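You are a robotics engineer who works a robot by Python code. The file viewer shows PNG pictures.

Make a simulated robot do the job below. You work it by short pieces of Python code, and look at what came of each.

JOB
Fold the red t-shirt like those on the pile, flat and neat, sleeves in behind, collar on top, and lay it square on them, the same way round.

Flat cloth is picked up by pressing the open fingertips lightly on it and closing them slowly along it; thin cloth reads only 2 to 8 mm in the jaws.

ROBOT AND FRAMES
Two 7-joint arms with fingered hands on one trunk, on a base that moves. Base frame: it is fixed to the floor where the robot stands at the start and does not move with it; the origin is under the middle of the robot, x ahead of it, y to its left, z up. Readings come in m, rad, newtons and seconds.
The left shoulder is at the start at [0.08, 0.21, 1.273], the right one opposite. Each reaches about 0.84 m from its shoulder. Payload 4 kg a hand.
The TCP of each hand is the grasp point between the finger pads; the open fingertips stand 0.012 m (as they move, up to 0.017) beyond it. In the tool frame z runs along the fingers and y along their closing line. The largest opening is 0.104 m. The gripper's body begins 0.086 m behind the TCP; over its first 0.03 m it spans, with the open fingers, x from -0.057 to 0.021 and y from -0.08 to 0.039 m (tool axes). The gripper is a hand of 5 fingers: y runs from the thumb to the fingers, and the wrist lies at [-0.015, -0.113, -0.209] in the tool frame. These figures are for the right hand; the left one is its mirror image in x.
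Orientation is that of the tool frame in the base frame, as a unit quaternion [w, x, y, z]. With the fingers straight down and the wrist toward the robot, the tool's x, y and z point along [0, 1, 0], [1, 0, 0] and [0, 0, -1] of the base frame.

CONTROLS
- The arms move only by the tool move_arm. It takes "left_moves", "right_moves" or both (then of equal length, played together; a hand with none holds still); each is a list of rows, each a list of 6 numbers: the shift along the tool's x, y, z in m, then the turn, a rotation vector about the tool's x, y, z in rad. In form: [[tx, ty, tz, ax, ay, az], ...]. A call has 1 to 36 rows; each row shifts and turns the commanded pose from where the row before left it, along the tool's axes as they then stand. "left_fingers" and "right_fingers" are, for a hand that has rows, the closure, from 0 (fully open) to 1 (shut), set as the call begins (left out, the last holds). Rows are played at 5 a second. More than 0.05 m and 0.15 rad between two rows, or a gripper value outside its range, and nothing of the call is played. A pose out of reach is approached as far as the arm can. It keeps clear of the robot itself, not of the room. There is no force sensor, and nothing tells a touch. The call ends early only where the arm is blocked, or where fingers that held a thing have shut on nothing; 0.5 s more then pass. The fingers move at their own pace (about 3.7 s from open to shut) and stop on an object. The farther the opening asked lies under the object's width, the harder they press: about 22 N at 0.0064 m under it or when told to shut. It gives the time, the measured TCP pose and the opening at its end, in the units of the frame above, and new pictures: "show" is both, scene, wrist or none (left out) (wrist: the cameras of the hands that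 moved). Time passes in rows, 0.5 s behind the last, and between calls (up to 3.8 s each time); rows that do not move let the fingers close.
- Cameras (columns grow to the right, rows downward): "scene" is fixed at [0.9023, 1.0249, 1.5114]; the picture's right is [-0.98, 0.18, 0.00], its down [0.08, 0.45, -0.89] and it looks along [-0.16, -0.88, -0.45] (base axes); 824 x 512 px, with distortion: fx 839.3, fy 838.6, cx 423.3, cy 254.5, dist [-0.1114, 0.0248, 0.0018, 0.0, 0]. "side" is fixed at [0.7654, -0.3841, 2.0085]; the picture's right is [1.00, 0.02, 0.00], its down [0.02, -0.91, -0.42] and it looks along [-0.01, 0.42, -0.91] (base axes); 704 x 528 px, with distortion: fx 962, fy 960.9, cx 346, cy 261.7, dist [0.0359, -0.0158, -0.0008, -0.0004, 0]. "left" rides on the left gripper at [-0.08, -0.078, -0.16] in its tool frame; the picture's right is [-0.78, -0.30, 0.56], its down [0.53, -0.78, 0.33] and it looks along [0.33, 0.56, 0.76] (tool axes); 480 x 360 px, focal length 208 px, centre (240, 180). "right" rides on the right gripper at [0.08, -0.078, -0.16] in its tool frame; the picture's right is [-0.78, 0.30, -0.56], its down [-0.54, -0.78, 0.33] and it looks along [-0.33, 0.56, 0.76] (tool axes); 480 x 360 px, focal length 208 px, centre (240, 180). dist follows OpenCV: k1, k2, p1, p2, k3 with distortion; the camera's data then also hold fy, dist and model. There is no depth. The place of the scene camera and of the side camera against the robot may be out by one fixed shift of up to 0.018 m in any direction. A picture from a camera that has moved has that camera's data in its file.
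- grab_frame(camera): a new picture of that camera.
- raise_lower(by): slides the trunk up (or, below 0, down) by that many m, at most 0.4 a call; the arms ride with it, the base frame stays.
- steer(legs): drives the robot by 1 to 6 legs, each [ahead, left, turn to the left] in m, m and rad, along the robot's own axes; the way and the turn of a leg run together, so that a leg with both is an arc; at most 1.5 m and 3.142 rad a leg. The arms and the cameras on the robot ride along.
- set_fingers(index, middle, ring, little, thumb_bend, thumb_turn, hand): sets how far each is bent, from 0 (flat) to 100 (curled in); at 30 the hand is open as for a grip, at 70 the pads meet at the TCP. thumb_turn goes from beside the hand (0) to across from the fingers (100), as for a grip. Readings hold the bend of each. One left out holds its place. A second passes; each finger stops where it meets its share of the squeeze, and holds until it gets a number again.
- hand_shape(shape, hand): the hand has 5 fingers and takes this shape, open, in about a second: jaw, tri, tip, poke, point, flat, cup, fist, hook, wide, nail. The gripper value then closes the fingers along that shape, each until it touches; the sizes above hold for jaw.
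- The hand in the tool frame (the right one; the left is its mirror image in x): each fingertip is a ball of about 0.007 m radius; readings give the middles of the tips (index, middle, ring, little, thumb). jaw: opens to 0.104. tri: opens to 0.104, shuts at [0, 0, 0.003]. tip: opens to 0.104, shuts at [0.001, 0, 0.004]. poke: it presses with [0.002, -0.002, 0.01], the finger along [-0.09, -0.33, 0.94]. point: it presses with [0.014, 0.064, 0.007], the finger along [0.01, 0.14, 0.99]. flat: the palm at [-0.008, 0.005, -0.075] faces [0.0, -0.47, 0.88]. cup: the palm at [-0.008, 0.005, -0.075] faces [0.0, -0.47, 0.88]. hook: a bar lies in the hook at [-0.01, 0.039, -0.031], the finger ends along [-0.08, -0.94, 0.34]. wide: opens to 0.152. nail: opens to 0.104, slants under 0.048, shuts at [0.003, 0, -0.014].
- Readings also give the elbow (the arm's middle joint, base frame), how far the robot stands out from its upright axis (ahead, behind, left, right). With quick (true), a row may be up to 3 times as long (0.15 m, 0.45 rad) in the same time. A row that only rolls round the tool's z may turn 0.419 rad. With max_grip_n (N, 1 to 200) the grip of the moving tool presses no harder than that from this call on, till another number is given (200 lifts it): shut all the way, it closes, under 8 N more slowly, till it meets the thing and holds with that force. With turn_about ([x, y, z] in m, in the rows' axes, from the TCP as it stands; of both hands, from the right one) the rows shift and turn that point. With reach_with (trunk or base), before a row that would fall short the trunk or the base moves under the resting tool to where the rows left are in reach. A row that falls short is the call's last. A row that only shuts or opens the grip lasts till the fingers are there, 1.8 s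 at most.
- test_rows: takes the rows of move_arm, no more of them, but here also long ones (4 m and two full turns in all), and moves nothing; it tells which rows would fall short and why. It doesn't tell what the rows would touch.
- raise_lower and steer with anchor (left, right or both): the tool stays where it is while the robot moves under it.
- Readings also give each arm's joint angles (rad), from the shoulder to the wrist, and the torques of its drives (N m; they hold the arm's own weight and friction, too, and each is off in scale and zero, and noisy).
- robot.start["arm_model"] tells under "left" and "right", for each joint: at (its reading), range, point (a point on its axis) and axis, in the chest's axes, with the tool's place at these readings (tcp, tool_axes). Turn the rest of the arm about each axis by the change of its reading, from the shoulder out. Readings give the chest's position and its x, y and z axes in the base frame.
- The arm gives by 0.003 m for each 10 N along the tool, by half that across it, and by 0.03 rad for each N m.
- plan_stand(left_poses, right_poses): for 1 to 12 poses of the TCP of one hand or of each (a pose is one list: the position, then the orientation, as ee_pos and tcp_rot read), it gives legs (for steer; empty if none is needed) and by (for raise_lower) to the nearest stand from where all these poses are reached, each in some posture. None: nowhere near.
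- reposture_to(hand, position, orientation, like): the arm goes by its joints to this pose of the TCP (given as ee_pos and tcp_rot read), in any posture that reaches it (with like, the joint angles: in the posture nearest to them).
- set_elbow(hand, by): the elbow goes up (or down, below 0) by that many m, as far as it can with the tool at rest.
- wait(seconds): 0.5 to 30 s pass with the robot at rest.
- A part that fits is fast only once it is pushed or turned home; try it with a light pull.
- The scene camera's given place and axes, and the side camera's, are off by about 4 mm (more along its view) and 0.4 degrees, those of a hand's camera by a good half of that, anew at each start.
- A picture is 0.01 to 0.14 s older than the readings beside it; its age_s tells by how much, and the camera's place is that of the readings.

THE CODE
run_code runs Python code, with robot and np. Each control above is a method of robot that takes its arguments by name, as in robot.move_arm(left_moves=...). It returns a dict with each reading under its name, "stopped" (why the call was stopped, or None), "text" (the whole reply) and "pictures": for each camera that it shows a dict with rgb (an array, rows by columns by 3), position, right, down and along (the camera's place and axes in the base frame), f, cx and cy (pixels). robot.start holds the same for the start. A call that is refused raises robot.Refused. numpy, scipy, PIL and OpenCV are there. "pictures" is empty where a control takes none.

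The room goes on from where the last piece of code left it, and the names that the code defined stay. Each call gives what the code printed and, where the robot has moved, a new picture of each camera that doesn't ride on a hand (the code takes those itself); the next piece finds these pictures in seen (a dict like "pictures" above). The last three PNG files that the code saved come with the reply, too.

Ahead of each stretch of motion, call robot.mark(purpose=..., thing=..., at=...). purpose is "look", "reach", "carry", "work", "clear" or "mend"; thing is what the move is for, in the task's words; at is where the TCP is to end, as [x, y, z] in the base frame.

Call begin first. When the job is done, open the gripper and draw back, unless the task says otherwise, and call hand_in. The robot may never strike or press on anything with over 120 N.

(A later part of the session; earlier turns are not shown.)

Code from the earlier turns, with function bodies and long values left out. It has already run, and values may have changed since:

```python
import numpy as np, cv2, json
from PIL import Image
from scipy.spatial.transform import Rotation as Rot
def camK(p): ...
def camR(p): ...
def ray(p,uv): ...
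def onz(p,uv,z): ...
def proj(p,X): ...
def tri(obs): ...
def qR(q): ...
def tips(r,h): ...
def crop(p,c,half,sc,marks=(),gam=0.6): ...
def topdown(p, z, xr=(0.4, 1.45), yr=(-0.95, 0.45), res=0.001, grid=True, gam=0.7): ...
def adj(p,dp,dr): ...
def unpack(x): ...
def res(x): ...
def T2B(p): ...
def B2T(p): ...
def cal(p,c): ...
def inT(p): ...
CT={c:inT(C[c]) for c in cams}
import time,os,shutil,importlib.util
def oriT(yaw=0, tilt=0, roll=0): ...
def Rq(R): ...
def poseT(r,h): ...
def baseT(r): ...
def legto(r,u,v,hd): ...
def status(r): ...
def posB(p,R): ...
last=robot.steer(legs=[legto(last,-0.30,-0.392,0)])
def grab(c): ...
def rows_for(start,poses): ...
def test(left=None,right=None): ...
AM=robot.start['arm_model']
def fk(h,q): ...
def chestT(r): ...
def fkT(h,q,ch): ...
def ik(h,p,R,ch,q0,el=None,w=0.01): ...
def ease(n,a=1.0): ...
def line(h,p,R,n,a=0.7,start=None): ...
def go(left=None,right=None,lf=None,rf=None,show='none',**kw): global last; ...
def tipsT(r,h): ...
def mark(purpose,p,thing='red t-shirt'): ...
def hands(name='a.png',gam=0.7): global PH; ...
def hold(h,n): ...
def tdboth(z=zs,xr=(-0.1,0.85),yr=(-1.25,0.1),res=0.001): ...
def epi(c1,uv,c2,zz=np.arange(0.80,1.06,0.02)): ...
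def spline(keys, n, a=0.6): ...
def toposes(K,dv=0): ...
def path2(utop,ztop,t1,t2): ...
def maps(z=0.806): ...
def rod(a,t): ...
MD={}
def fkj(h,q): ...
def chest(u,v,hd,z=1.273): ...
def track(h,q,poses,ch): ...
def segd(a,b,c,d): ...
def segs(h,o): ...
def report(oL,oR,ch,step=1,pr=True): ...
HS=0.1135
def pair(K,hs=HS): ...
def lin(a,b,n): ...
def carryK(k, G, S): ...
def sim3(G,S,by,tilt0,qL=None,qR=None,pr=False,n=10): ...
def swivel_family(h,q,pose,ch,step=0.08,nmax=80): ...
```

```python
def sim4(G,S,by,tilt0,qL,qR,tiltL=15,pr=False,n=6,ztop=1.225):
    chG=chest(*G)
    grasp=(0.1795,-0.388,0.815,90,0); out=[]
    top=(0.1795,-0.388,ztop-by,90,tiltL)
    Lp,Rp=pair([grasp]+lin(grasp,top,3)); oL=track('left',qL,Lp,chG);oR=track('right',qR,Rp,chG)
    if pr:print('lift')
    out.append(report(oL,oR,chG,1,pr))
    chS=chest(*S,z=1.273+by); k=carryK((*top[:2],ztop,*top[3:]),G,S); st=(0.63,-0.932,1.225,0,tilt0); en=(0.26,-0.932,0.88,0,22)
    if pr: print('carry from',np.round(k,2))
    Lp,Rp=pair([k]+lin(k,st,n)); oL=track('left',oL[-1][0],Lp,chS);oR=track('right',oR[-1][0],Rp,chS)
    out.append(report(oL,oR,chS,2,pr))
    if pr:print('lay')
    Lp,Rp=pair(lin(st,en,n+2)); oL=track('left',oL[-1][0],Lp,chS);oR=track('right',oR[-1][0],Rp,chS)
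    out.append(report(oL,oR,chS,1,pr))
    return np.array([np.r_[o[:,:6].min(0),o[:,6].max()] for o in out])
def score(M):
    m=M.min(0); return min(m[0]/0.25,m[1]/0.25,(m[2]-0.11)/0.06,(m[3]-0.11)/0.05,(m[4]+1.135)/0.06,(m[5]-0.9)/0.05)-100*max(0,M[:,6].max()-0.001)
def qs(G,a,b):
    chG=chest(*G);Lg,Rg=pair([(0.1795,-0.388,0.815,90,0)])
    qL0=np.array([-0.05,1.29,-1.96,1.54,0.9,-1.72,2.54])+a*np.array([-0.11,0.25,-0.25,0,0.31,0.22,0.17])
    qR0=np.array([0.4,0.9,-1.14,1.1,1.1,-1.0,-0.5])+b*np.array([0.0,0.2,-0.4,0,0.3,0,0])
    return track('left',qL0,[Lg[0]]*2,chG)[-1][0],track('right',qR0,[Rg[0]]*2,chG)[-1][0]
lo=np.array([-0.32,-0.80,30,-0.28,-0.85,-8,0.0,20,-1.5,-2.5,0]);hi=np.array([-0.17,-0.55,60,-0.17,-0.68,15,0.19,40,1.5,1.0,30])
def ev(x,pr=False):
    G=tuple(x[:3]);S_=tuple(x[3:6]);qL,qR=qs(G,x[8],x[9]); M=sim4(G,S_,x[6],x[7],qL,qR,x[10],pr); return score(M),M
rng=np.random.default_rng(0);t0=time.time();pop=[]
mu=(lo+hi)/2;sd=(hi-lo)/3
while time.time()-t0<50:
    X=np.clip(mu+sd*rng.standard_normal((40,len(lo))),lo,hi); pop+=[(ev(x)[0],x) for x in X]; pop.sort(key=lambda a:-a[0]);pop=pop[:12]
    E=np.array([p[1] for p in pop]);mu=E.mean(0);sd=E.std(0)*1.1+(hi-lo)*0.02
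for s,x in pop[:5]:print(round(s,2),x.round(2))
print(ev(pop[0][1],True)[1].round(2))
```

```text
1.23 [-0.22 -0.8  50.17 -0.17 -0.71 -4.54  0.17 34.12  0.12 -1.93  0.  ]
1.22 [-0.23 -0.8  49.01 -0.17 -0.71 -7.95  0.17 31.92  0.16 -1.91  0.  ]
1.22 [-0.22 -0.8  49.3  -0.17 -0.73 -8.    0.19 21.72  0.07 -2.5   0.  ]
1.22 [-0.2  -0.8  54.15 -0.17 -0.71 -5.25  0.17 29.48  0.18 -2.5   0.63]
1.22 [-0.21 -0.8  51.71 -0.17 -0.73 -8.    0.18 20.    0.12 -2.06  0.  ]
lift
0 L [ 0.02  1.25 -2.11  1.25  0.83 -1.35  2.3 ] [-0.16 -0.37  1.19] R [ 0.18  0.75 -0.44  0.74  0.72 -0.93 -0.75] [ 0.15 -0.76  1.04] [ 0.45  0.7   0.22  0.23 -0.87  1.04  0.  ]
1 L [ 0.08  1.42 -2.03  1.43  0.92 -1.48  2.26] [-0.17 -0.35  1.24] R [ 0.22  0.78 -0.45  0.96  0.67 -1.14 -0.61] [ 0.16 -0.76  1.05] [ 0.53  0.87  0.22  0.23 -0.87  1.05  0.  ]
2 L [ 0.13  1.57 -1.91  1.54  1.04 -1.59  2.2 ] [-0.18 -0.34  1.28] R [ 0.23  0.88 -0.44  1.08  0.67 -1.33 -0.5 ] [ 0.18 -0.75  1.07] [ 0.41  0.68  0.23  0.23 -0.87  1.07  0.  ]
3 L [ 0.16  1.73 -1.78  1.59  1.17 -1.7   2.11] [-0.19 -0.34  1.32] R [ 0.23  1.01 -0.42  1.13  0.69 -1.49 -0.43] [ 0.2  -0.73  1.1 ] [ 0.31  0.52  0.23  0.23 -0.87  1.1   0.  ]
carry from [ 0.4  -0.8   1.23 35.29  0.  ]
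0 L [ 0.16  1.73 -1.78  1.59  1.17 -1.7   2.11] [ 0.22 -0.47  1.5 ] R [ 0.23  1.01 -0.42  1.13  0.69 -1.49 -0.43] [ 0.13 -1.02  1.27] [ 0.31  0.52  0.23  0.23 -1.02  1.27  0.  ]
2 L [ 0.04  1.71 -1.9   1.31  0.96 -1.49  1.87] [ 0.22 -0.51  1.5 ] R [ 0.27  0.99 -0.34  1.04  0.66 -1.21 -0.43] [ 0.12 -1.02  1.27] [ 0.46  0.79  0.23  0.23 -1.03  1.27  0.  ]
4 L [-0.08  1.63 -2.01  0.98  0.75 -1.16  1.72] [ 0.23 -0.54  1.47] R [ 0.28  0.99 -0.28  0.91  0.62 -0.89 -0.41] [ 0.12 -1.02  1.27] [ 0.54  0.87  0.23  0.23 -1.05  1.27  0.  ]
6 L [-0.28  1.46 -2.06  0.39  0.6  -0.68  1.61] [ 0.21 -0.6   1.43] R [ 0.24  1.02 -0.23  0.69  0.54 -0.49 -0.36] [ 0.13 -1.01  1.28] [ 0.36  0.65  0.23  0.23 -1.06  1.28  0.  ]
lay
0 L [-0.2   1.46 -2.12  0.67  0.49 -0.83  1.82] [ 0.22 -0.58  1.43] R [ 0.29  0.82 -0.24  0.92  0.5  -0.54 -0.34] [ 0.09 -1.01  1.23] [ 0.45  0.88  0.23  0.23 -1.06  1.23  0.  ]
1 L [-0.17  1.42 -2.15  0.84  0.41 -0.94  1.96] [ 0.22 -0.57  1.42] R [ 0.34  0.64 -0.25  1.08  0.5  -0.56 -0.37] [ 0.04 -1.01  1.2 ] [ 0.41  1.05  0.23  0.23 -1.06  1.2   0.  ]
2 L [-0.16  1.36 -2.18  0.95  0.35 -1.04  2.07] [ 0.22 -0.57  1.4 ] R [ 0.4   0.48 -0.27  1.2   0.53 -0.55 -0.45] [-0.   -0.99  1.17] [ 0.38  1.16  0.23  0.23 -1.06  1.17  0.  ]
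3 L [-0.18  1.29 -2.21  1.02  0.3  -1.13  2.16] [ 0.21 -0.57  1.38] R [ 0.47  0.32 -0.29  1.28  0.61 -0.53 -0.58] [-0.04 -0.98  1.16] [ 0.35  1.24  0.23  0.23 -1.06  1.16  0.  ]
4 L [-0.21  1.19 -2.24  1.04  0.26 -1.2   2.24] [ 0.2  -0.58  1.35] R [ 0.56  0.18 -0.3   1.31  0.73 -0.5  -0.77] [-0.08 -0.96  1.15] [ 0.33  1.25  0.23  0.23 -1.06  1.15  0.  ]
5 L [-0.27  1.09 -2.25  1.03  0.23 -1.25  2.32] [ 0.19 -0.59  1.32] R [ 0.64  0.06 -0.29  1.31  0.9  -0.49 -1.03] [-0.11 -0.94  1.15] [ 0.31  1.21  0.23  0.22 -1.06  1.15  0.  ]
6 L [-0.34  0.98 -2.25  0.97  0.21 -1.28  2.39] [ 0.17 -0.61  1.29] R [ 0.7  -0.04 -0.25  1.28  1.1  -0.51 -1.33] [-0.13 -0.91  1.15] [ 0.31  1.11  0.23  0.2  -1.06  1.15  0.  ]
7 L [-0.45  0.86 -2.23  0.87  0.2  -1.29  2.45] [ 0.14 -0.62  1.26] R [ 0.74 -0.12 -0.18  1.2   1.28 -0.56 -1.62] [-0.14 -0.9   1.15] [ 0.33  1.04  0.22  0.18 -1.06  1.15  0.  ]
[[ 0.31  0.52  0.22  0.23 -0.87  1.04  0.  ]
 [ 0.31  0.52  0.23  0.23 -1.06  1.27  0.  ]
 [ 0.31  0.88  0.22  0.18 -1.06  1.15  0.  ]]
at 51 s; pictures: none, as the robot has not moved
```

```python
im=np.clip((PH['scene']['rgb']/255.)**0.5*255,0,255).astype(np.uint8).copy(); im=cv2.resize(im,None,fx=2,fy=2)
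bu,bv,_=baseT(last)
for hw,col in((0.0,(255,255,0)),(0.05,(0,255,0)),(0.1,(0,255,255))):
    sq=np.array([[bu+a*hw,bv+b*hw,0.8] for a,b in((1,1),(1,-1),(-1,-1),(-1,1))]); uv=(proj(PH['scene'],sq)*2).astype(np.int32)
    cv2.polylines(im,[uv],True,col,1); cv2.circle(im,tuple(map(int,uv[0])),3,col,-1)
Image.fromarray(im[:,800:]).save('a.png')
for uv in[(575,124),(590,135),(583,228)]:
    d=ray(CT['scene'],uv)[0];o=CT['scene']['position']; print((o+d*(-1.19-o[1])/d[1]).round(3))
lo=np.array([-0.26,-0.80,40,-0.24,-0.80,-8,0.10,20,-1.5,-2.5,0]);hi=np.array([-0.195,-0.70,55,-0.195,-0.68,10,0.18,35,1.5,0,20])
t0=time.time();pop=[];mu=np.clip(np.array([-0.21,-0.78,50,-0.195,-0.74,-4,0.17,30,0.1,-1.9,3]),lo,hi);sd=(hi-lo)/4
while time.time()-t0<35:
    X=np.clip(mu+sd*rng.standard_normal((40,len(lo))),lo,hi); pop+=[(ev(x)[0],x) for x in X]; pop.sort(key=lambda a:-a[0]);pop=pop[:12]
    E=np.array([p[1] for p in pop]);mu=E.mean(0);sd=E.std(0)*1.1+(hi-lo)*0.02
for s,x in pop[:5]:print(round(s,2),x.round(3))
print(ev(pop[0][1],True)[1].round(2))
```

```text
[-0.726 -1.19   0.797]
[-0.78  -1.19   0.758]
[-0.785 -1.19   0.471]
1.19 [-0.208 -0.8   49.682 -0.195 -0.734 -8.     0.18  33.124  0.07  -2.18   0.   ]
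1.19 [-0.196 -0.8   51.129 -0.196 -0.737 -6.424  0.18  33.543  0.058 -2.396  0.   ]
1.18 [-0.208 -0.8   50.102 -0.195 -0.736 -5.866  0.18  35.     0.062 -2.5    0.025]
1.17 [-0.199 -0.8   50.388 -0.197 -0.743 -6.011  0.18  33.556  0.069 -2.356  0.162]
1.17 [-0.2   -0.798 50.441 -0.198 -0.741 -7.101  0.18  32.958  0.077 -2.168  0.   ]
lift
0 L [ 0.08  1.25 -2.12  1.31  0.8  -1.37  2.32] [-0.16 -0.36  1.19] R [ 0.13  0.71 -0.38  0.79  0.66 -0.95 -0.72] [ 0.15 -0.76  1.04] [ 0.44  0.75  0.22  0.23 -0.87  1.04  0.  ]
1 L [ 0.13  1.41 -2.03  1.49  0.9  -1.49  2.28] [-0.17 -0.34  1.23] R [ 0.17  0.75 -0.39  1.    0.61 -1.16 -0.6 ] [ 0.16 -0.76  1.04] [ 0.51  0.85  0.22  0.23 -0.87  1.04  0.  ]
2 L [ 0.18  1.56 -1.91  1.6   1.02 -1.61  2.22] [-0.18 -0.33  1.28] R [ 0.17  0.84 -0.38  1.12  0.61 -1.34 -0.5 ] [ 0.18 -0.74  1.06] [ 0.4   0.67  0.23  0.23 -0.87  1.06  0.  ]
3 L [ 0.21  1.71 -1.77  1.65  1.16 -1.71  2.14] [-0.19 -0.33  1.32] R [ 0.17  0.97 -0.36  1.17  0.63 -1.5  -0.42] [ 0.2  -0.73  1.09] [ 0.3   0.5   0.23  0.23 -0.87  1.09  0.  ]
carry from [ 0.36 -0.84  1.23 32.32  0.  ]
0 L [ 0.21  1.71 -1.77  1.65  1.16 -1.71  2.14] [ 0.21 -0.5   1.5 ] R [ 0.17  0.97 -0.36  1.17  0.63 -1.5  -0.42] [ 0.08 -1.04  1.27] [ 0.3   0.5   0.23  0.23 -1.04  1.27  0.  ]
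2 L [ 0.13  1.7  -1.9   1.37  0.94 -1.48  1.88] [ 0.21 -0.52  1.5 ] R [ 0.18  1.   -0.29  0.99  0.6  -1.19 -0.43] [ 0.09 -1.04  1.28] [ 0.46  0.81  0.23  0.23 -1.05  1.28  0.  ]
4 L [ 0.04  1.62 -2.    1.02  0.74 -1.14  1.71] [ 0.22 -0.55  1.48] R [ 0.15  1.05 -0.23  0.77  0.57 -0.83 -0.41] [ 0.1  -1.03  1.29] [ 0.54  0.73  0.23  0.23 -1.06  1.29  0.  ]
6 L [-0.16  1.46 -2.05  0.4   0.6  -0.64  1.58] [ 0.21 -0.61  1.43] R [ 0.08  1.19 -0.18  0.36  0.59 -0.36 -0.45] [ 0.12 -1.02  1.33] [ 0.37  0.32  0.23  0.23 -1.06  1.33  0.  ]
lay
0 L [-0.07  1.45 -2.1   0.69  0.47 -0.78  1.8 ] [ 0.21 -0.59  1.43] R [ 0.13  0.95 -0.2   0.69  0.47 -0.45 -0.32] [ 0.08 -1.02  1.26] [ 0.46  0.66  0.23  0.23 -1.06  1.26  0.  ]
1 L [-0.04  1.41 -2.14  0.86  0.38 -0.9   1.95] [ 0.21 -0.58  1.42] R [ 0.17  0.75 -0.21  0.9   0.44 -0.49 -0.32] [ 0.04 -1.02  1.22] [ 0.42  0.86  0.23  0.23 -1.06  1.22  0.  ]
2 L [-0.03  1.35 -2.17  0.98  0.31 -1.01  2.06] [ 0.21 -0.57  1.4 ] R [ 0.22  0.58 -0.22  1.04  0.45 -0.49 -0.36] [-0.   -1.01  1.19] [ 0.39  1.01  0.23  0.23 -1.06  1.19  0.  ]
3 L [-0.04  1.27 -2.21  1.04  0.25 -1.09  2.15] [ 0.21 -0.58  1.38] R [ 0.28  0.42 -0.24  1.14  0.5  -0.46 -0.45] [-0.05 -1.    1.17] [ 0.36  1.1   0.23  0.23 -1.06  1.17  0.  ]
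4 L [-0.06  1.18 -2.24  1.07  0.2  -1.17  2.24] [ 0.2  -0.58  1.35] R [ 0.36  0.28 -0.28  1.19  0.61 -0.42 -0.6 ] [-0.09 -0.99  1.16] [ 0.33  1.16  0.23  0.23 -1.06  1.16  0.  ]
5 L [-0.11  1.07 -2.26  1.06  0.16 -1.23  2.31] [ 0.18 -0.59  1.32] R [ 0.45  0.15 -0.31  1.21  0.78 -0.39 -0.84] [-0.12 -0.98  1.15] [ 0.31  1.17  0.23  0.23 -1.06  1.15  0.  ]
6 L [-0.17  0.96 -2.27  1.01  0.13 -1.26  2.38] [ 0.16 -0.6   1.29] R [ 0.53  0.04 -0.31  1.19  1.04 -0.37 -1.18] [-0.15 -0.96  1.15] [ 0.3   1.15  0.23  0.22 -1.06  1.15  0.  ]
7 L [-0.27  0.83 -2.25  0.91  0.11 -1.28  2.45] [ 0.13 -0.62  1.26] R [ 0.58 -0.05 -0.26  1.12  1.31 -0.4  -1.56] [-0.17 -0.94  1.15] [ 0.31  1.09  0.23  0.2  -1.06  1.15  0.  ]
[[ 0.3   0.5   0.22  0.23 -0.87  1.04  0.  ]
 [ 0.3   0.32  0.23  0.23 -1.06  1.27  0.  ]
 [ 0.3   0.66  0.23  0.2  -1.06  1.15  0.  ]]
at 51 s; pictures: a.png
```

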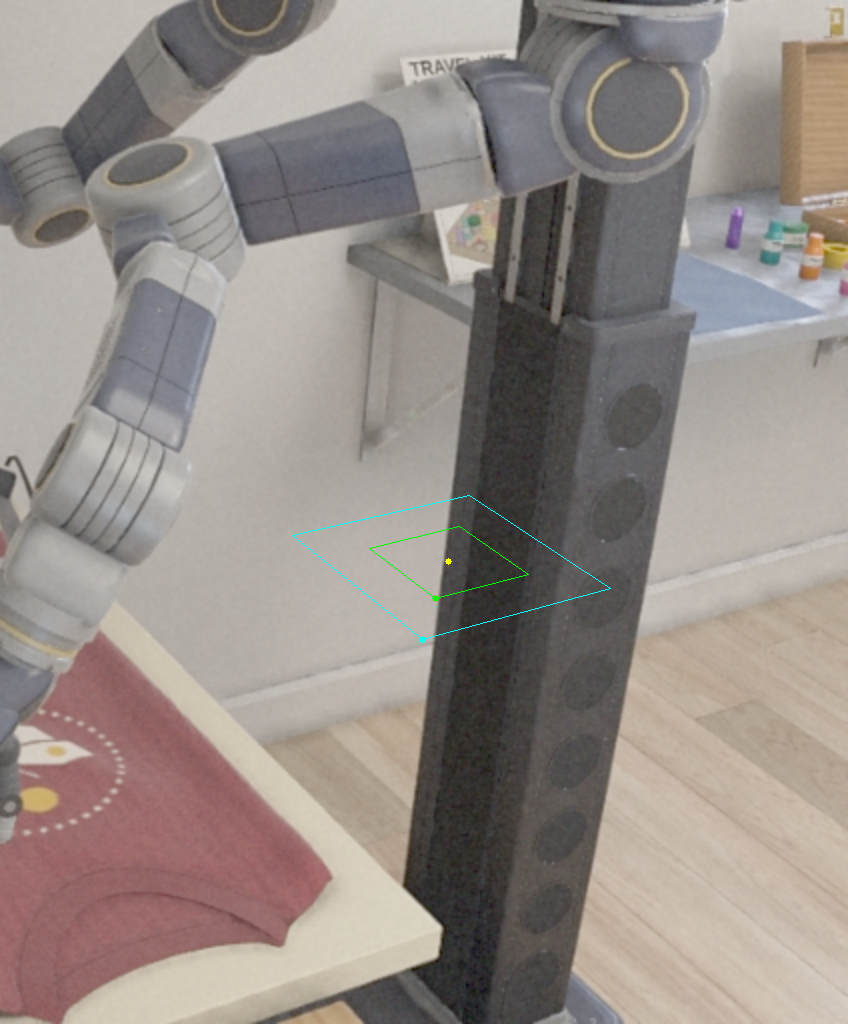

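```python
G=(-0.20,-0.79,50)
mark('reach',[0.293,-0.388,0.88])
last=robot.steer(legs=[legto(last,G[0],G[1],np.radians(G[2]))]); status(last)
cmd={h:poseT(last,h) for h in('left','right')}
hands()
Image.fromarray(np.vstack([topdown(PH['side'],0.808,(-0.05,0.45),(-0.8,0.05),0.0007),topdown(PH['scene'],0.808,(-0.05,0.45),(-0.8,0.05),0.0007)])).save('td1.png')
```

```text
t 53.4 stopped None base [-0.197 -0.8    0.879] chest z 1.2728
  left [-0.0469 -0.1475  0.8996] z [-0.054 -0.069 -0.996] y [ 0.642  0.762 -0.087] gap 0.0534 elbow [-0.04  -0.497  1.176] q [-0.421, 1.234, 1.695, 1.281, -0.77, -1.059, -1.1]
  right [ 0.4132 -0.5348  0.9024] z [-0.054 -0.065 -0.996] y [ 0.643  0.761 -0.084] gap 0.0538 elbow [ 0.235 -0.888  1.066] q [0.862, 0.838, -1.122, 1.311, 0.614, -1.161, 0.236]
at 53 s; pictures: scene, side, a.png, td1.png
```

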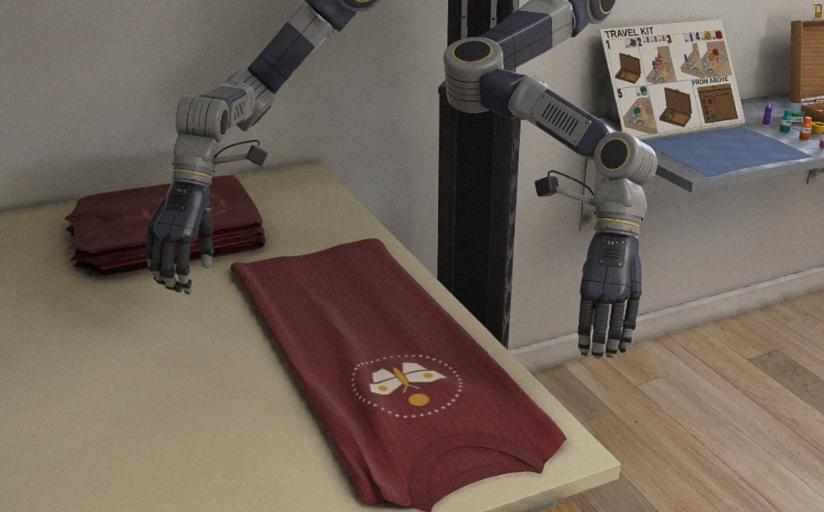

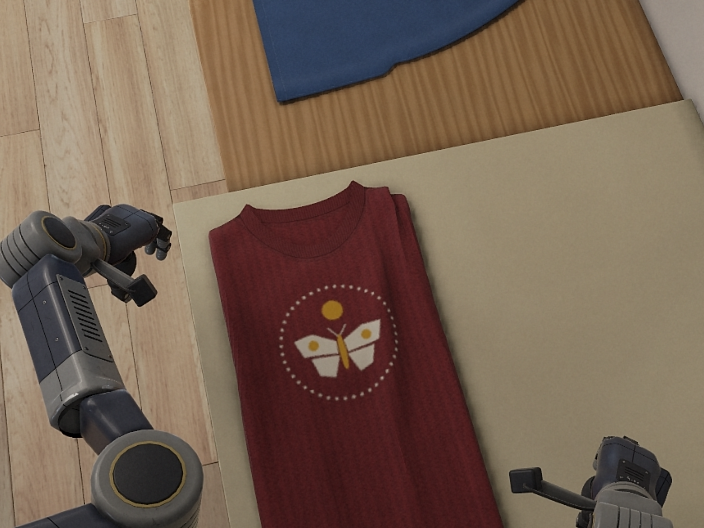

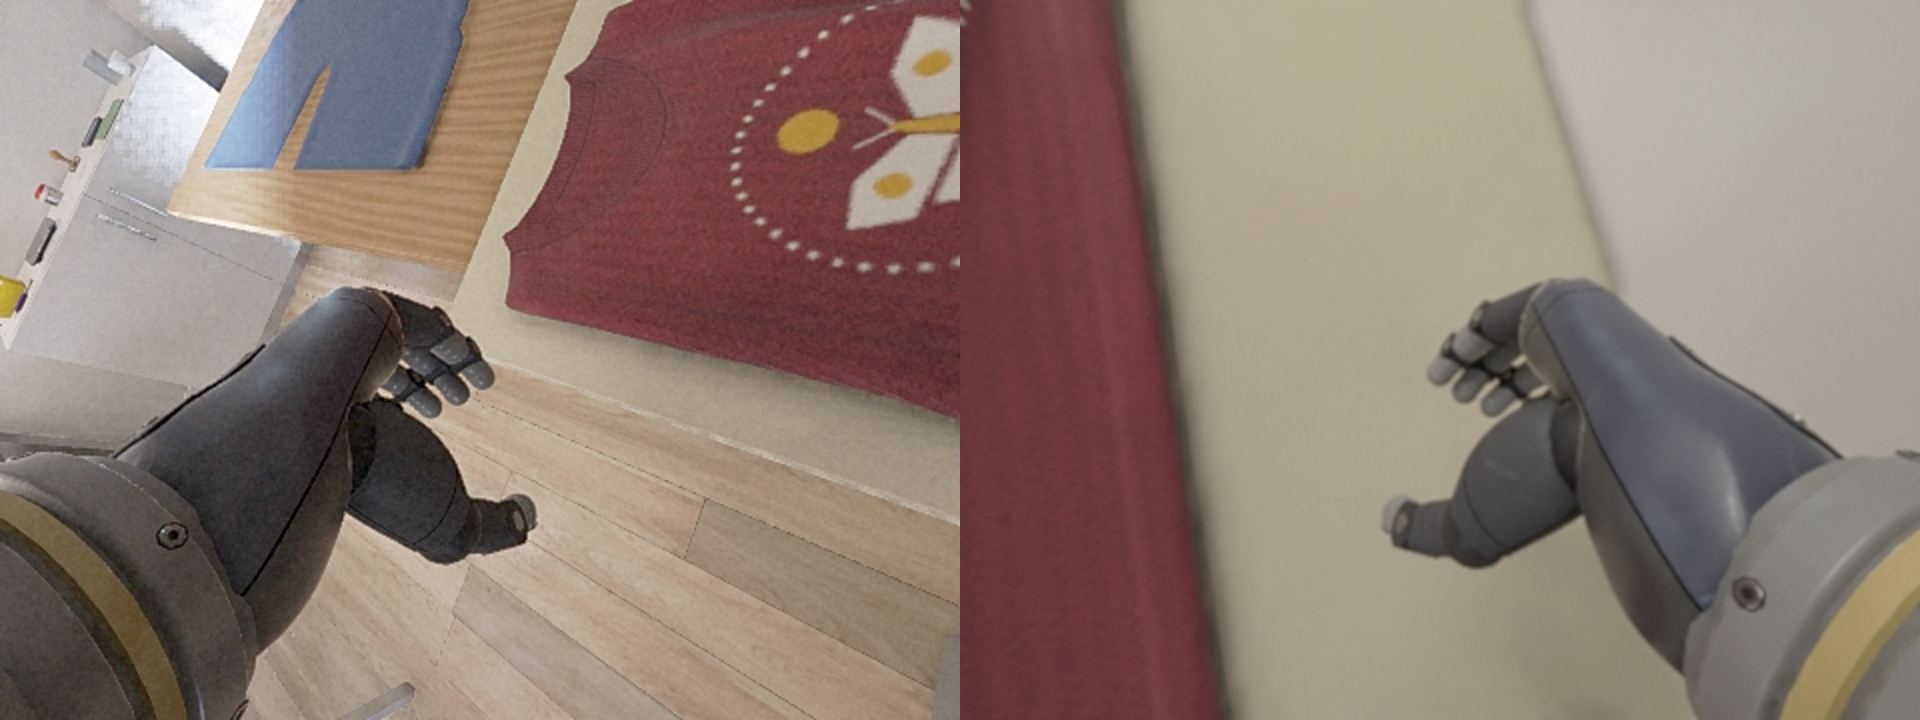

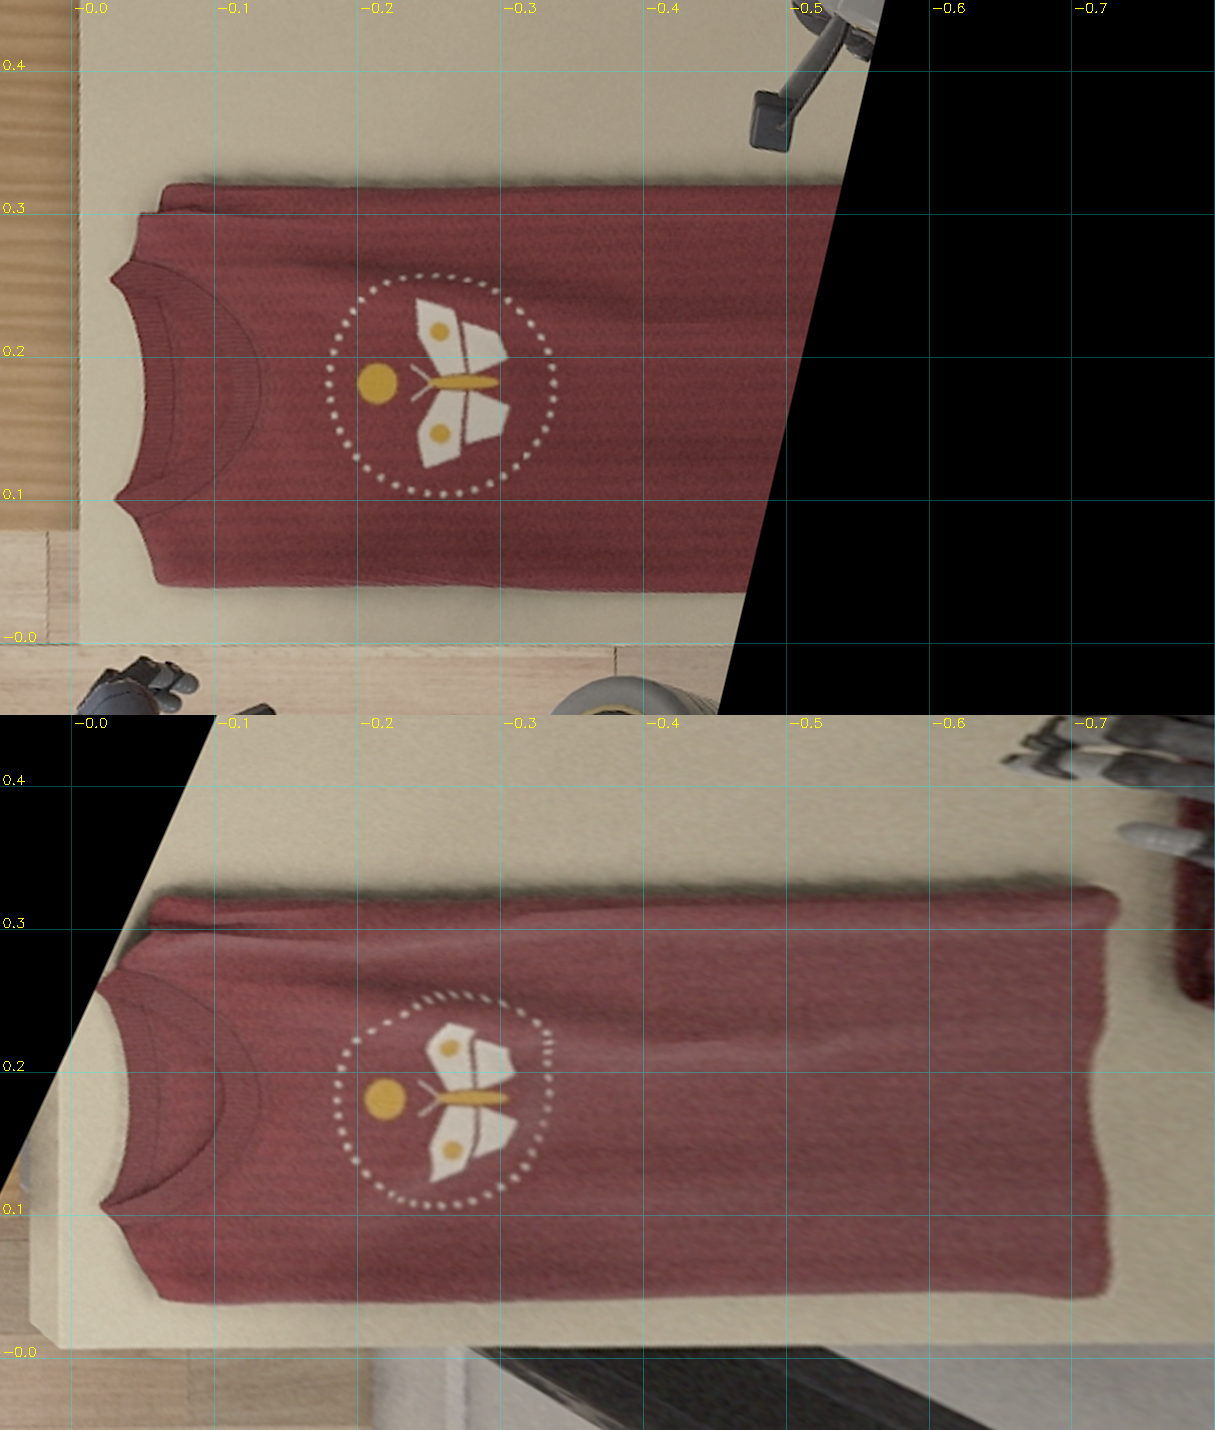

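```python
G=(*baseT(last)[:2],np.degrees(baseT(last)[2])); chG=chestT(last)
qL,qR=qs(G,0.07,-2.1)
Lg,Rg=pair([(0.1795,-0.388,0.885,90,0)])
qL=track('left',qL,Lg*2,chG)[-1][0];qR=track('right',qR,Rg*2,chG)[-1][0]; print(qL.round(2),qR.round(2))
print(sim4(G,(-0.17,-0.73,-5),0.17,30,qL,qR,3).round(2))
mark('reach',Lg[0][0])
try:
    pb=posB(*Lg[0]); last=robot.reposture_to(hand='left',position=pb[:3],orientation=pb[3:],like=[float(x) for x in qL]); status(last)
except robot.Refused as e: print('refused',e)
```

```text
[ 0.14  1.4  -2.05  1.51  0.88 -1.49  2.3 ] [ 0.18  0.72 -0.41  1.03  0.61 -1.15 -0.58]
[[ 0.26  0.51  0.22  0.23 -0.87  1.03  0.  ]
 [ 0.26  0.51  0.23  0.23 -1.06  1.25  0.  ]
 [ 0.31  0.9   0.22  0.18 -1.06  1.14  0.  ]]
t 59.9 stopped None base [-0.197 -0.8    0.879] chest z 1.2727
Traceback (most recent call last):
  File "code34", line 9, in <module>
    pb=posB(*Lg[0]); last=robot.reposture_to(hand='left',position=pb[:3],orientation=pb[3:],like=[float(x) for x in qL]); status(last)
                                                                                                                          ~~~~~~^^^^^^
  File "code7", line 22, in status
    p,R=poseT(r,h)
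        ~~~~~^^^^^
  File "code7", line 11, in poseT
    def poseT(r,h): return B2T(r[h+'_ee_pos']),RT.T@qR(r[h+'_tcp_rot'])
                                                    ~~^^^^^^^^^^^^^^^^^
TypeError: 'numpy.ndarray' object is not callable
at 60 s; pictures: scene, side
```

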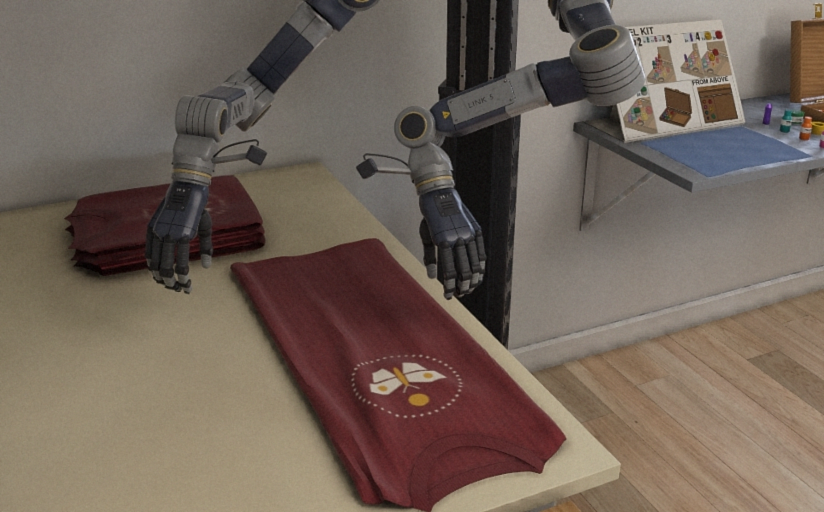

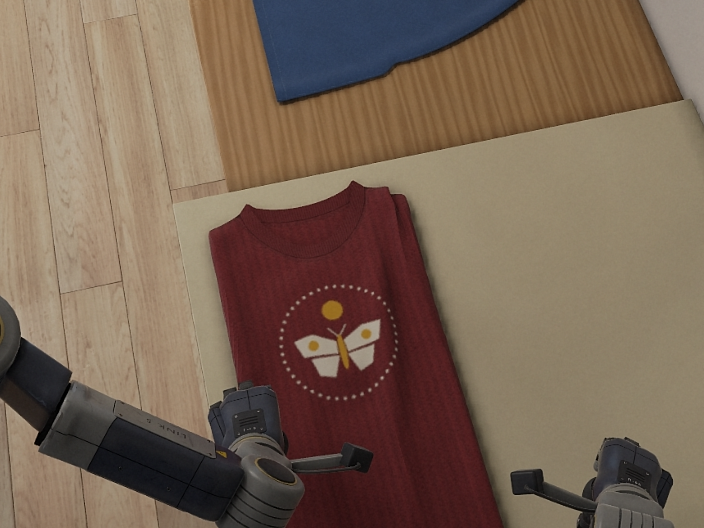

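```python
qRight=qR.copy()
def qR(q): return Rot.from_quat([q[1],q[2],q[3],q[0]]).as_matrix()
status(last)
mark('reach',Rg[0][0])
try:
    pb=posB(*Rg[0]); last=robot.reposture_to(hand='right',position=pb[:3],orientation=pb[3:],like=[float(x) for x in qRight]); status(last)
except robot.Refused as e: print('refused',e)
cmd={h:poseT(last,h) for h in('left','right')}
hands()
Image.fromarray(np.hstack([topdown(PH['left'],0.808,(-0.05,0.45),(-0.6,0.05),0.0007),topdown(PH['right'],0.808,(-0.05,0.45),(-0.6,0.05),0.0007)])).save('td1.png')
```

```text
t 59.9 stopped None base [-0.197 -0.8    0.879] chest z 1.2727
  left [ 0.0663 -0.3882  0.8855] z [ 0.001 -0.004 -1.   ] y [ 0.001  1.    -0.004] gap 0.0534 elbow [-0.174 -0.339  1.214] q [0.18, 1.346, -1.988, 1.524, 0.812, -1.538, 2.262]
  right [ 0.4137 -0.536   0.9024] z [-0.054 -0.065 -0.996] y [ 0.643  0.761 -0.084] gap 0.0538 elbow [ 0.235 -0.888  1.066] q [0.862, 0.838, -1.122, 1.312, 0.614, -1.161, 0.237]
t 61.8 stopped None base [-0.197 -0.8    0.879] chest z 1.2724
  left [ 0.0659 -0.3881  0.8849] z [-0.001 -0.004 -1.   ] y [ 0.001  1.    -0.004] gap 0.0534 elbow [-0.175 -0.339  1.213] q [0.18, 1.346, -1.988, 1.524, 0.812, -1.539, 2.26]
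  right [ 0.2926 -0.3882  0.8855] z [-0.001 -0.006 -1.   ] y [ 0.003  1.    -0.006] gap 0.0538 elbow [ 0.166 -0.762  1.035] q [0.183, 0.719, -0.421, 1.047, 0.6, -1.157, -0.557]
at 62 s; pictures: scene, side, a.png, td1.png
```

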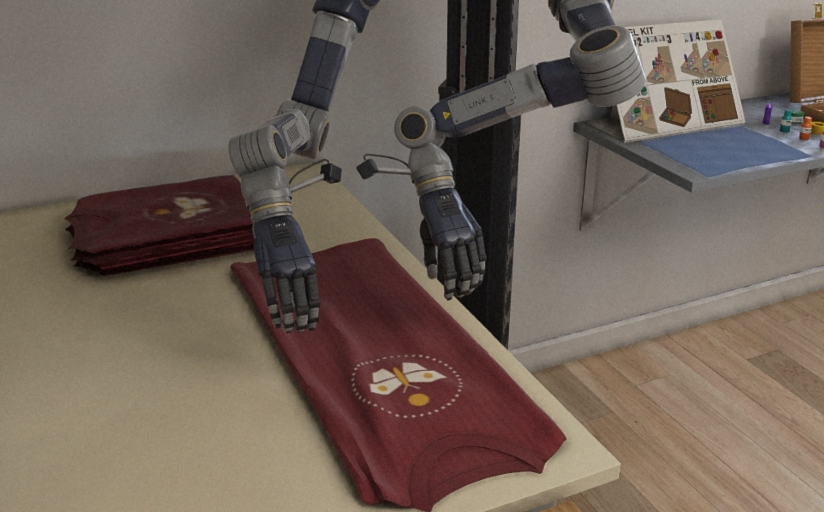

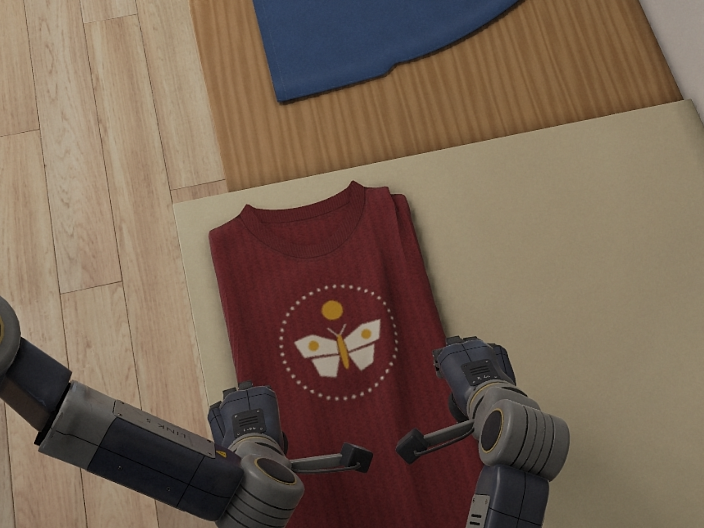

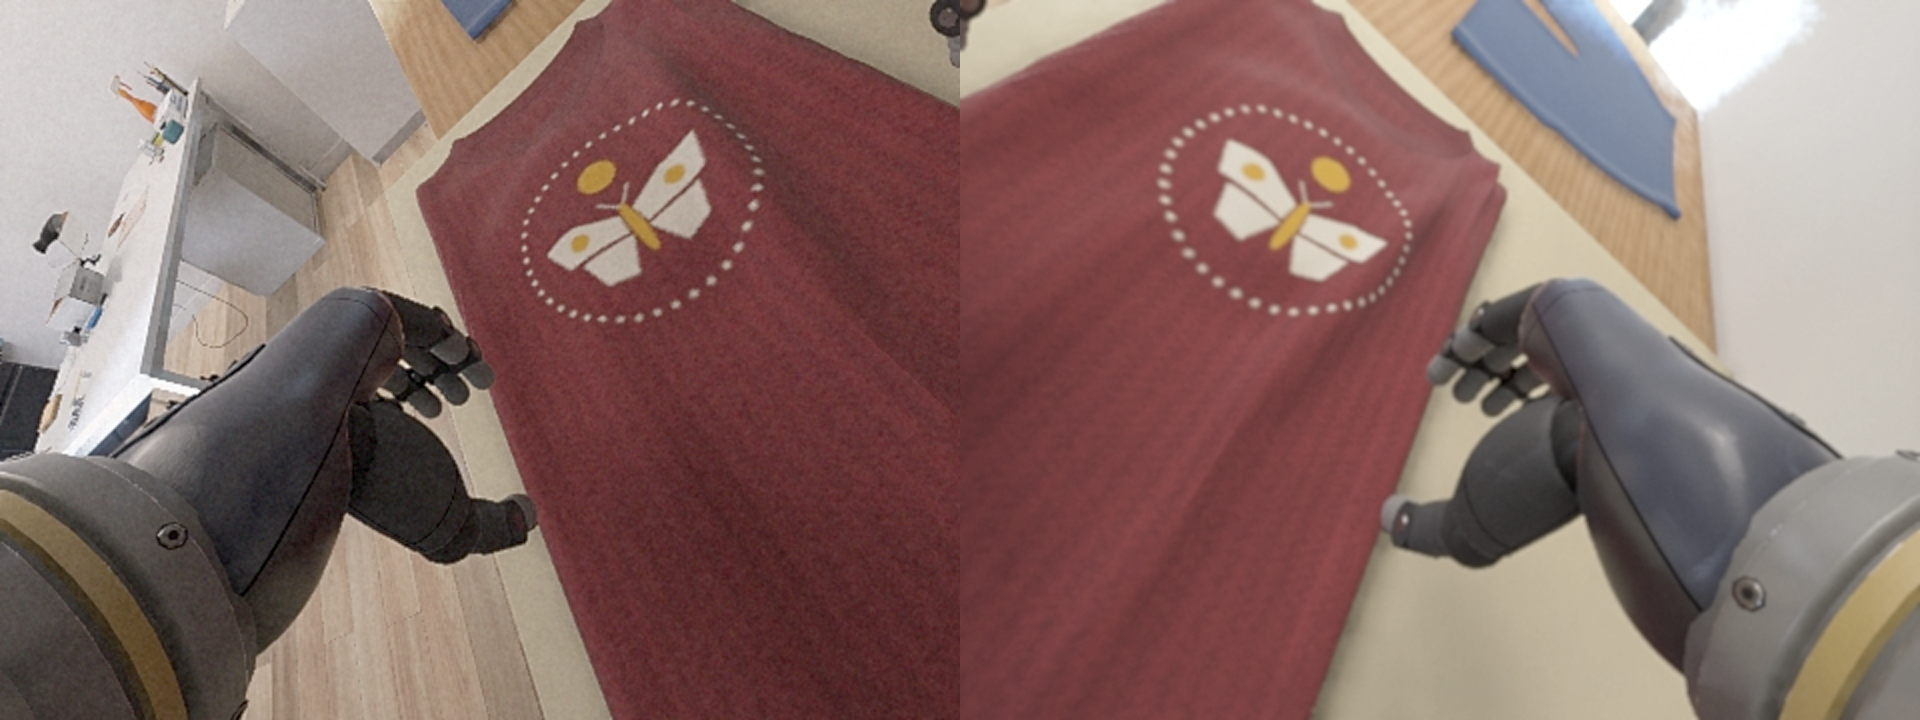

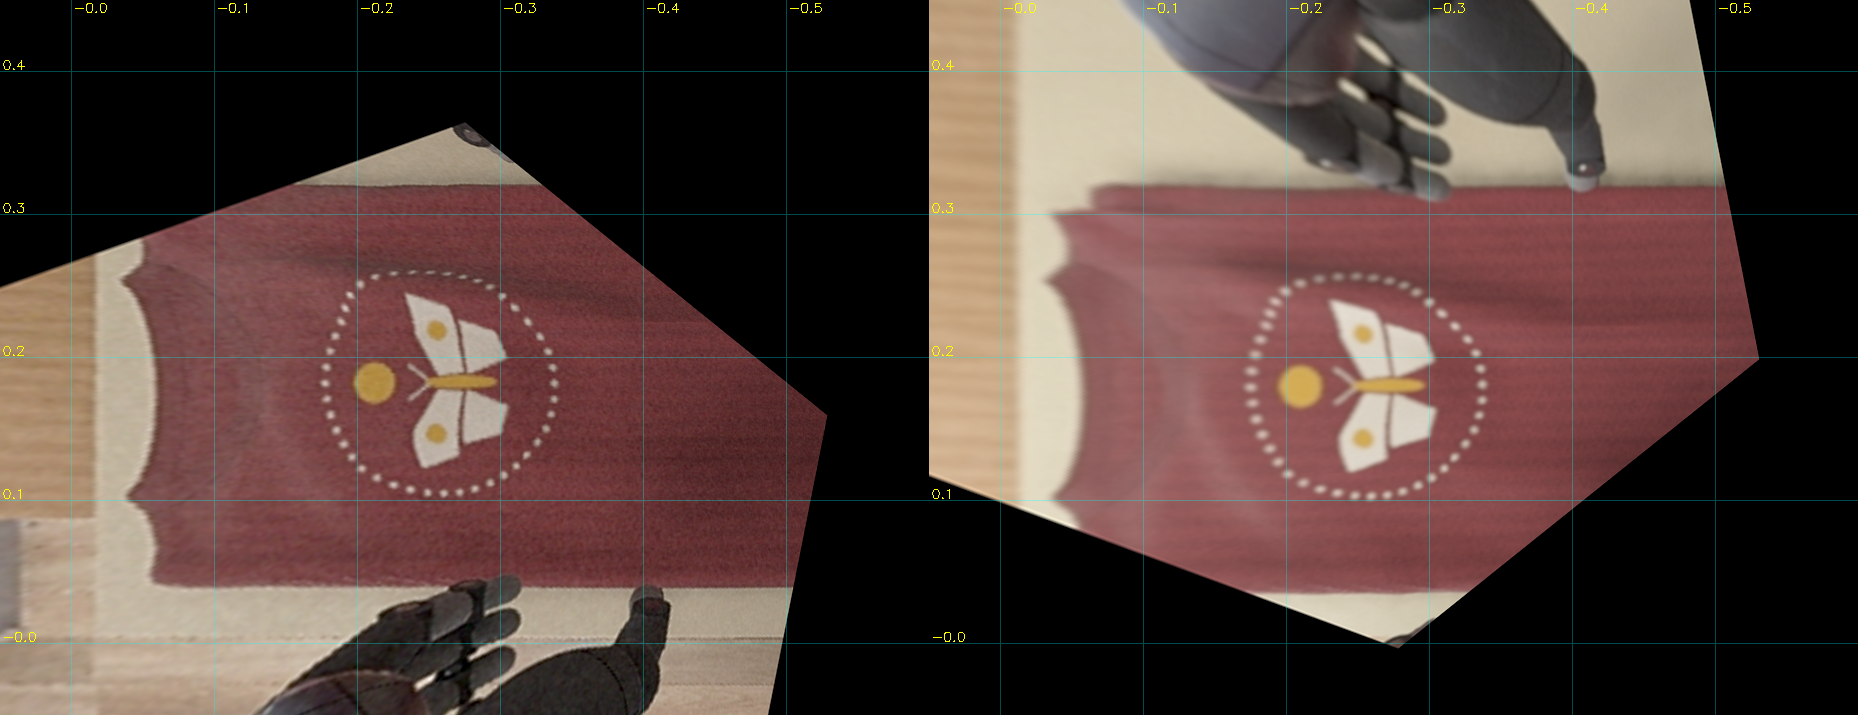

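```python
vm=-0.389
mark('reach',[0.066,vm,0.811])
r=go(line('left',[0.066,vm,0.8115],oriT(90,1),6),line('right',[0.293,vm,0.811],oriT(90,0.4),6))
for h in('left','right'): print(h,r[h+'_bend']); print(tipsT(r,h).round(4))
hands()
```

```text
t 63.4 stopped None base [-0.197 -0.8    0.879] chest z 1.2725
  left [ 0.0659 -0.3888  0.8148] z [ 0.003  0.02  -1.   ] y [0.001 1.    0.02 ] gap 0.0536 elbow [-0.162 -0.358  1.174] q [0.112, 1.204, -2.08, 1.349, 0.709, -1.431, 2.314]
  right [ 0.2933 -0.388   0.8143] z [ 0.006  0.013 -1.   ] y [-0.005  1.     0.013] gap 0.0541 elbow [ 0.155 -0.764  1.027] q [0.157, 0.679, -0.41, 0.852, 0.656, -0.944, -0.7]
  err left [-0.1  0.2  3.3] [ 0.002 -0.003 -0.001] tq [0.39, 6.22, 1.83, 0.85, 0.12, 0.01, -0.14]
  err right [0.3 1.  3.3] [ 0.006 -0.006  0.005] tq [-0.49, 9.5, 1.02, 3.43, 0.25, 0.45, -0.19]
left [50.0, 49.0, 49.0, 49.0, 50.0, 100.0]
[[ 0.0717 -0.3549  0.8117]
 [ 0.0548 -0.3553  0.8116]
 [ 0.0383 -0.3543  0.8151]
 [ 0.0226 -0.3519  0.8282]
 [ 0.0656 -0.4234  0.8112]]
right [49.0, 50.0, 50.0, 50.0, 50.0, 100.0]
[[ 0.2871 -0.355   0.8118]
 [ 0.3039 -0.3535  0.8119]
 [ 0.3204 -0.3539  0.8145]
 [ 0.3362 -0.3525  0.8268]
 [ 0.2936 -0.4244  0.8113]]
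at 63 s; pictures: scene, side, a.png
```

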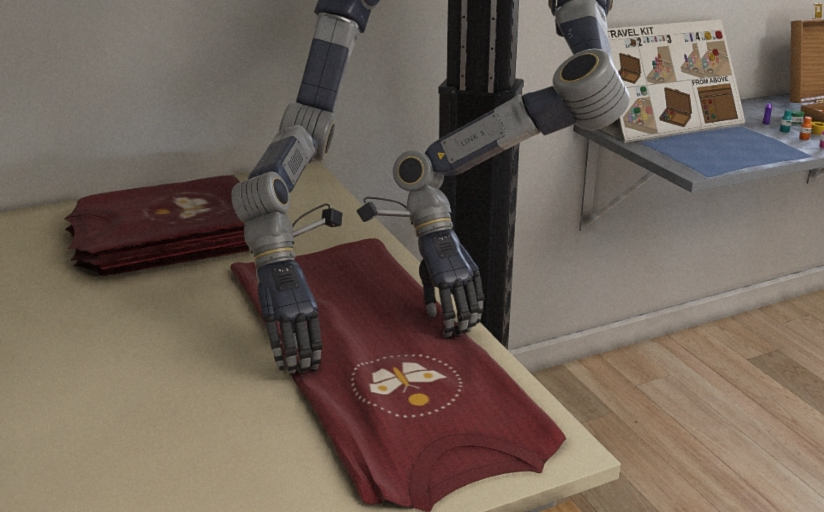

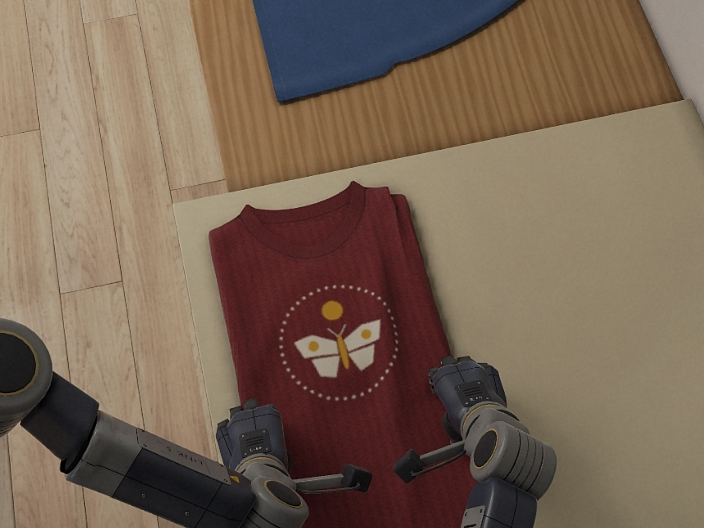

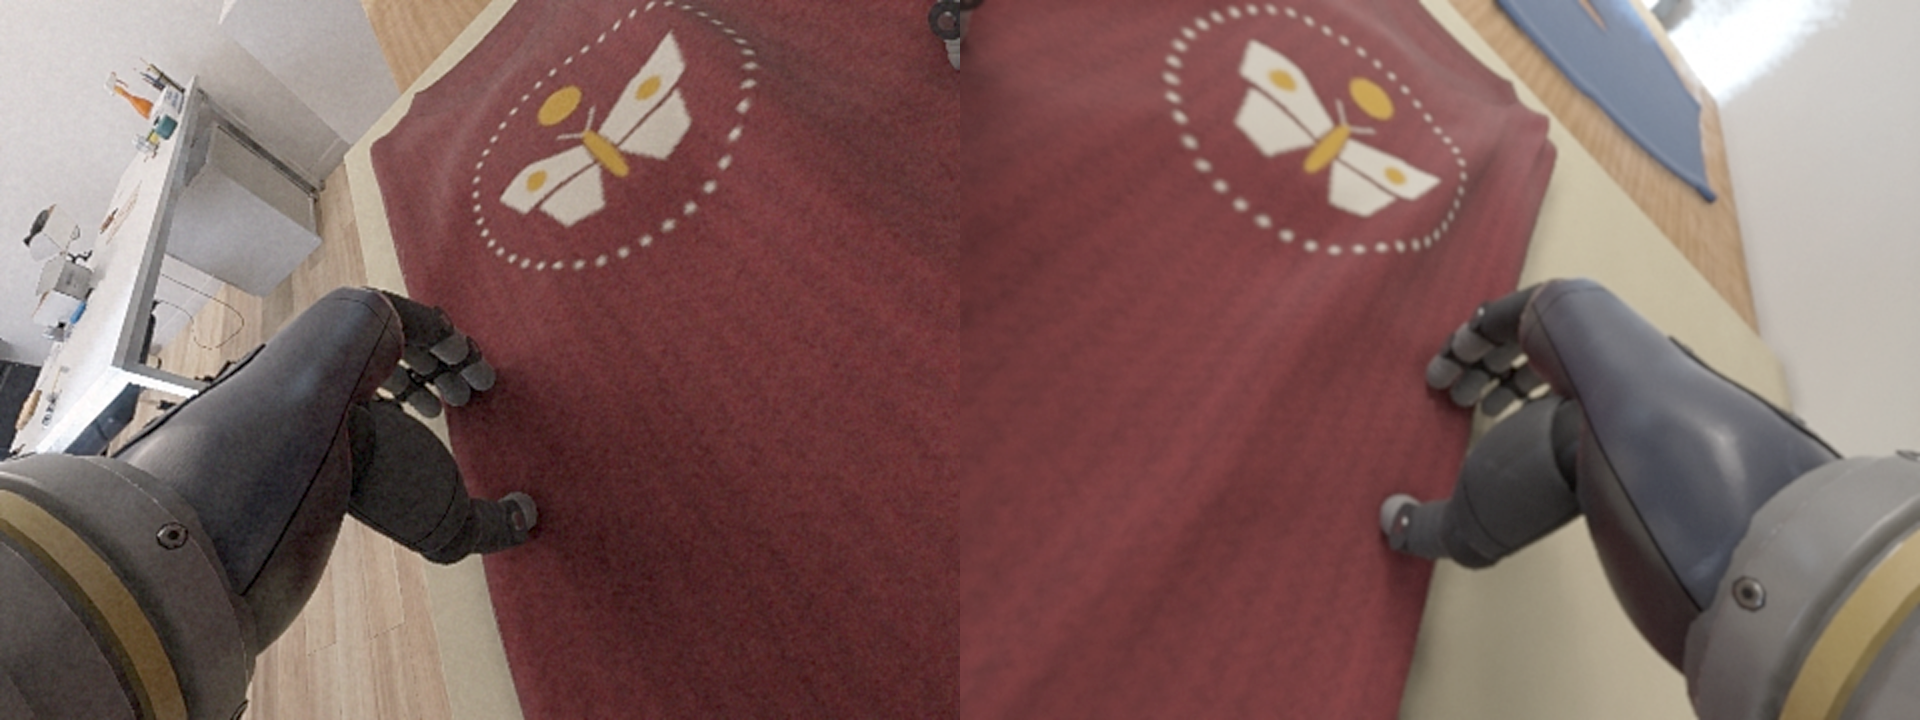

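```python
mark('work',[0.066,vm+0.007,0.8105])
a=line('left',[0.066,vm+0.007,0.8105],oriT(90,1),9,0);b=line('right',[0.293,vm+0.006,0.81],oriT(90,0.4),9,0)
r=go(a+a[-1:],b+b[-1:],1.0,1.0)
for h in('left','right'): print(h,r[h+'_fingertips'],r[h+'_bend'])
hands()
```

```text
t 68.2 stopped None base [-0.197 -0.8    0.879] chest z 1.2723
  left [ 0.0668 -0.3832  0.8154] z [ 0.001  0.02  -1.   ] y [0.001 1.    0.02 ] gap 0.0 elbow [-0.165 -0.356  1.174] q [0.122, 1.206, -2.077, 1.337, 0.709, -1.417, 2.293]
  right [ 0.294  -0.3823  0.8153] z [ 0.006  0.015 -1.   ] y [-0.005  1.     0.015] gap 0.0 elbow [ 0.157 -0.759  1.031] q [0.141, 0.7, -0.408, 0.82, 0.661, -0.932, -0.7]
  err left [ 0.8 -1.2  4.9] [ 0.003 -0.001 -0.001] tq [1.63, 6.25, 1.27, -1.05, -0.14, -0.17, -0.06]
  err right [1.  0.7 5.3] [ 0.008 -0.006  0.005] tq [-1.36, 8.88, 0.44, 2.19, 0.11, 0.54, -0.15]
left [[-0.0053, 0.0021, 0.0037], [0.0134, 0.0006, 0.0038], [0.0271, 0.0, 0.0001], [0.0436, 0.0012, -0.0124], [0.0002, -0.0162, 0.0028]] [70.0, 71.0, 72.0, 72.0, 65.0, 100.0]
right [[0.0061, 0.0027, 0.0042], [-0.01, 0.0018, 0.0039], [-0.0281, 0.0002, 0.0003], [-0.0428, 0.0012, -0.0118], [0.0005, -0.0151, 0.0038]] [70.0, 71.0, 72.0, 72.0, 66.0, 100.0]
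at 68 s; pictures: scene, side, a.png
```

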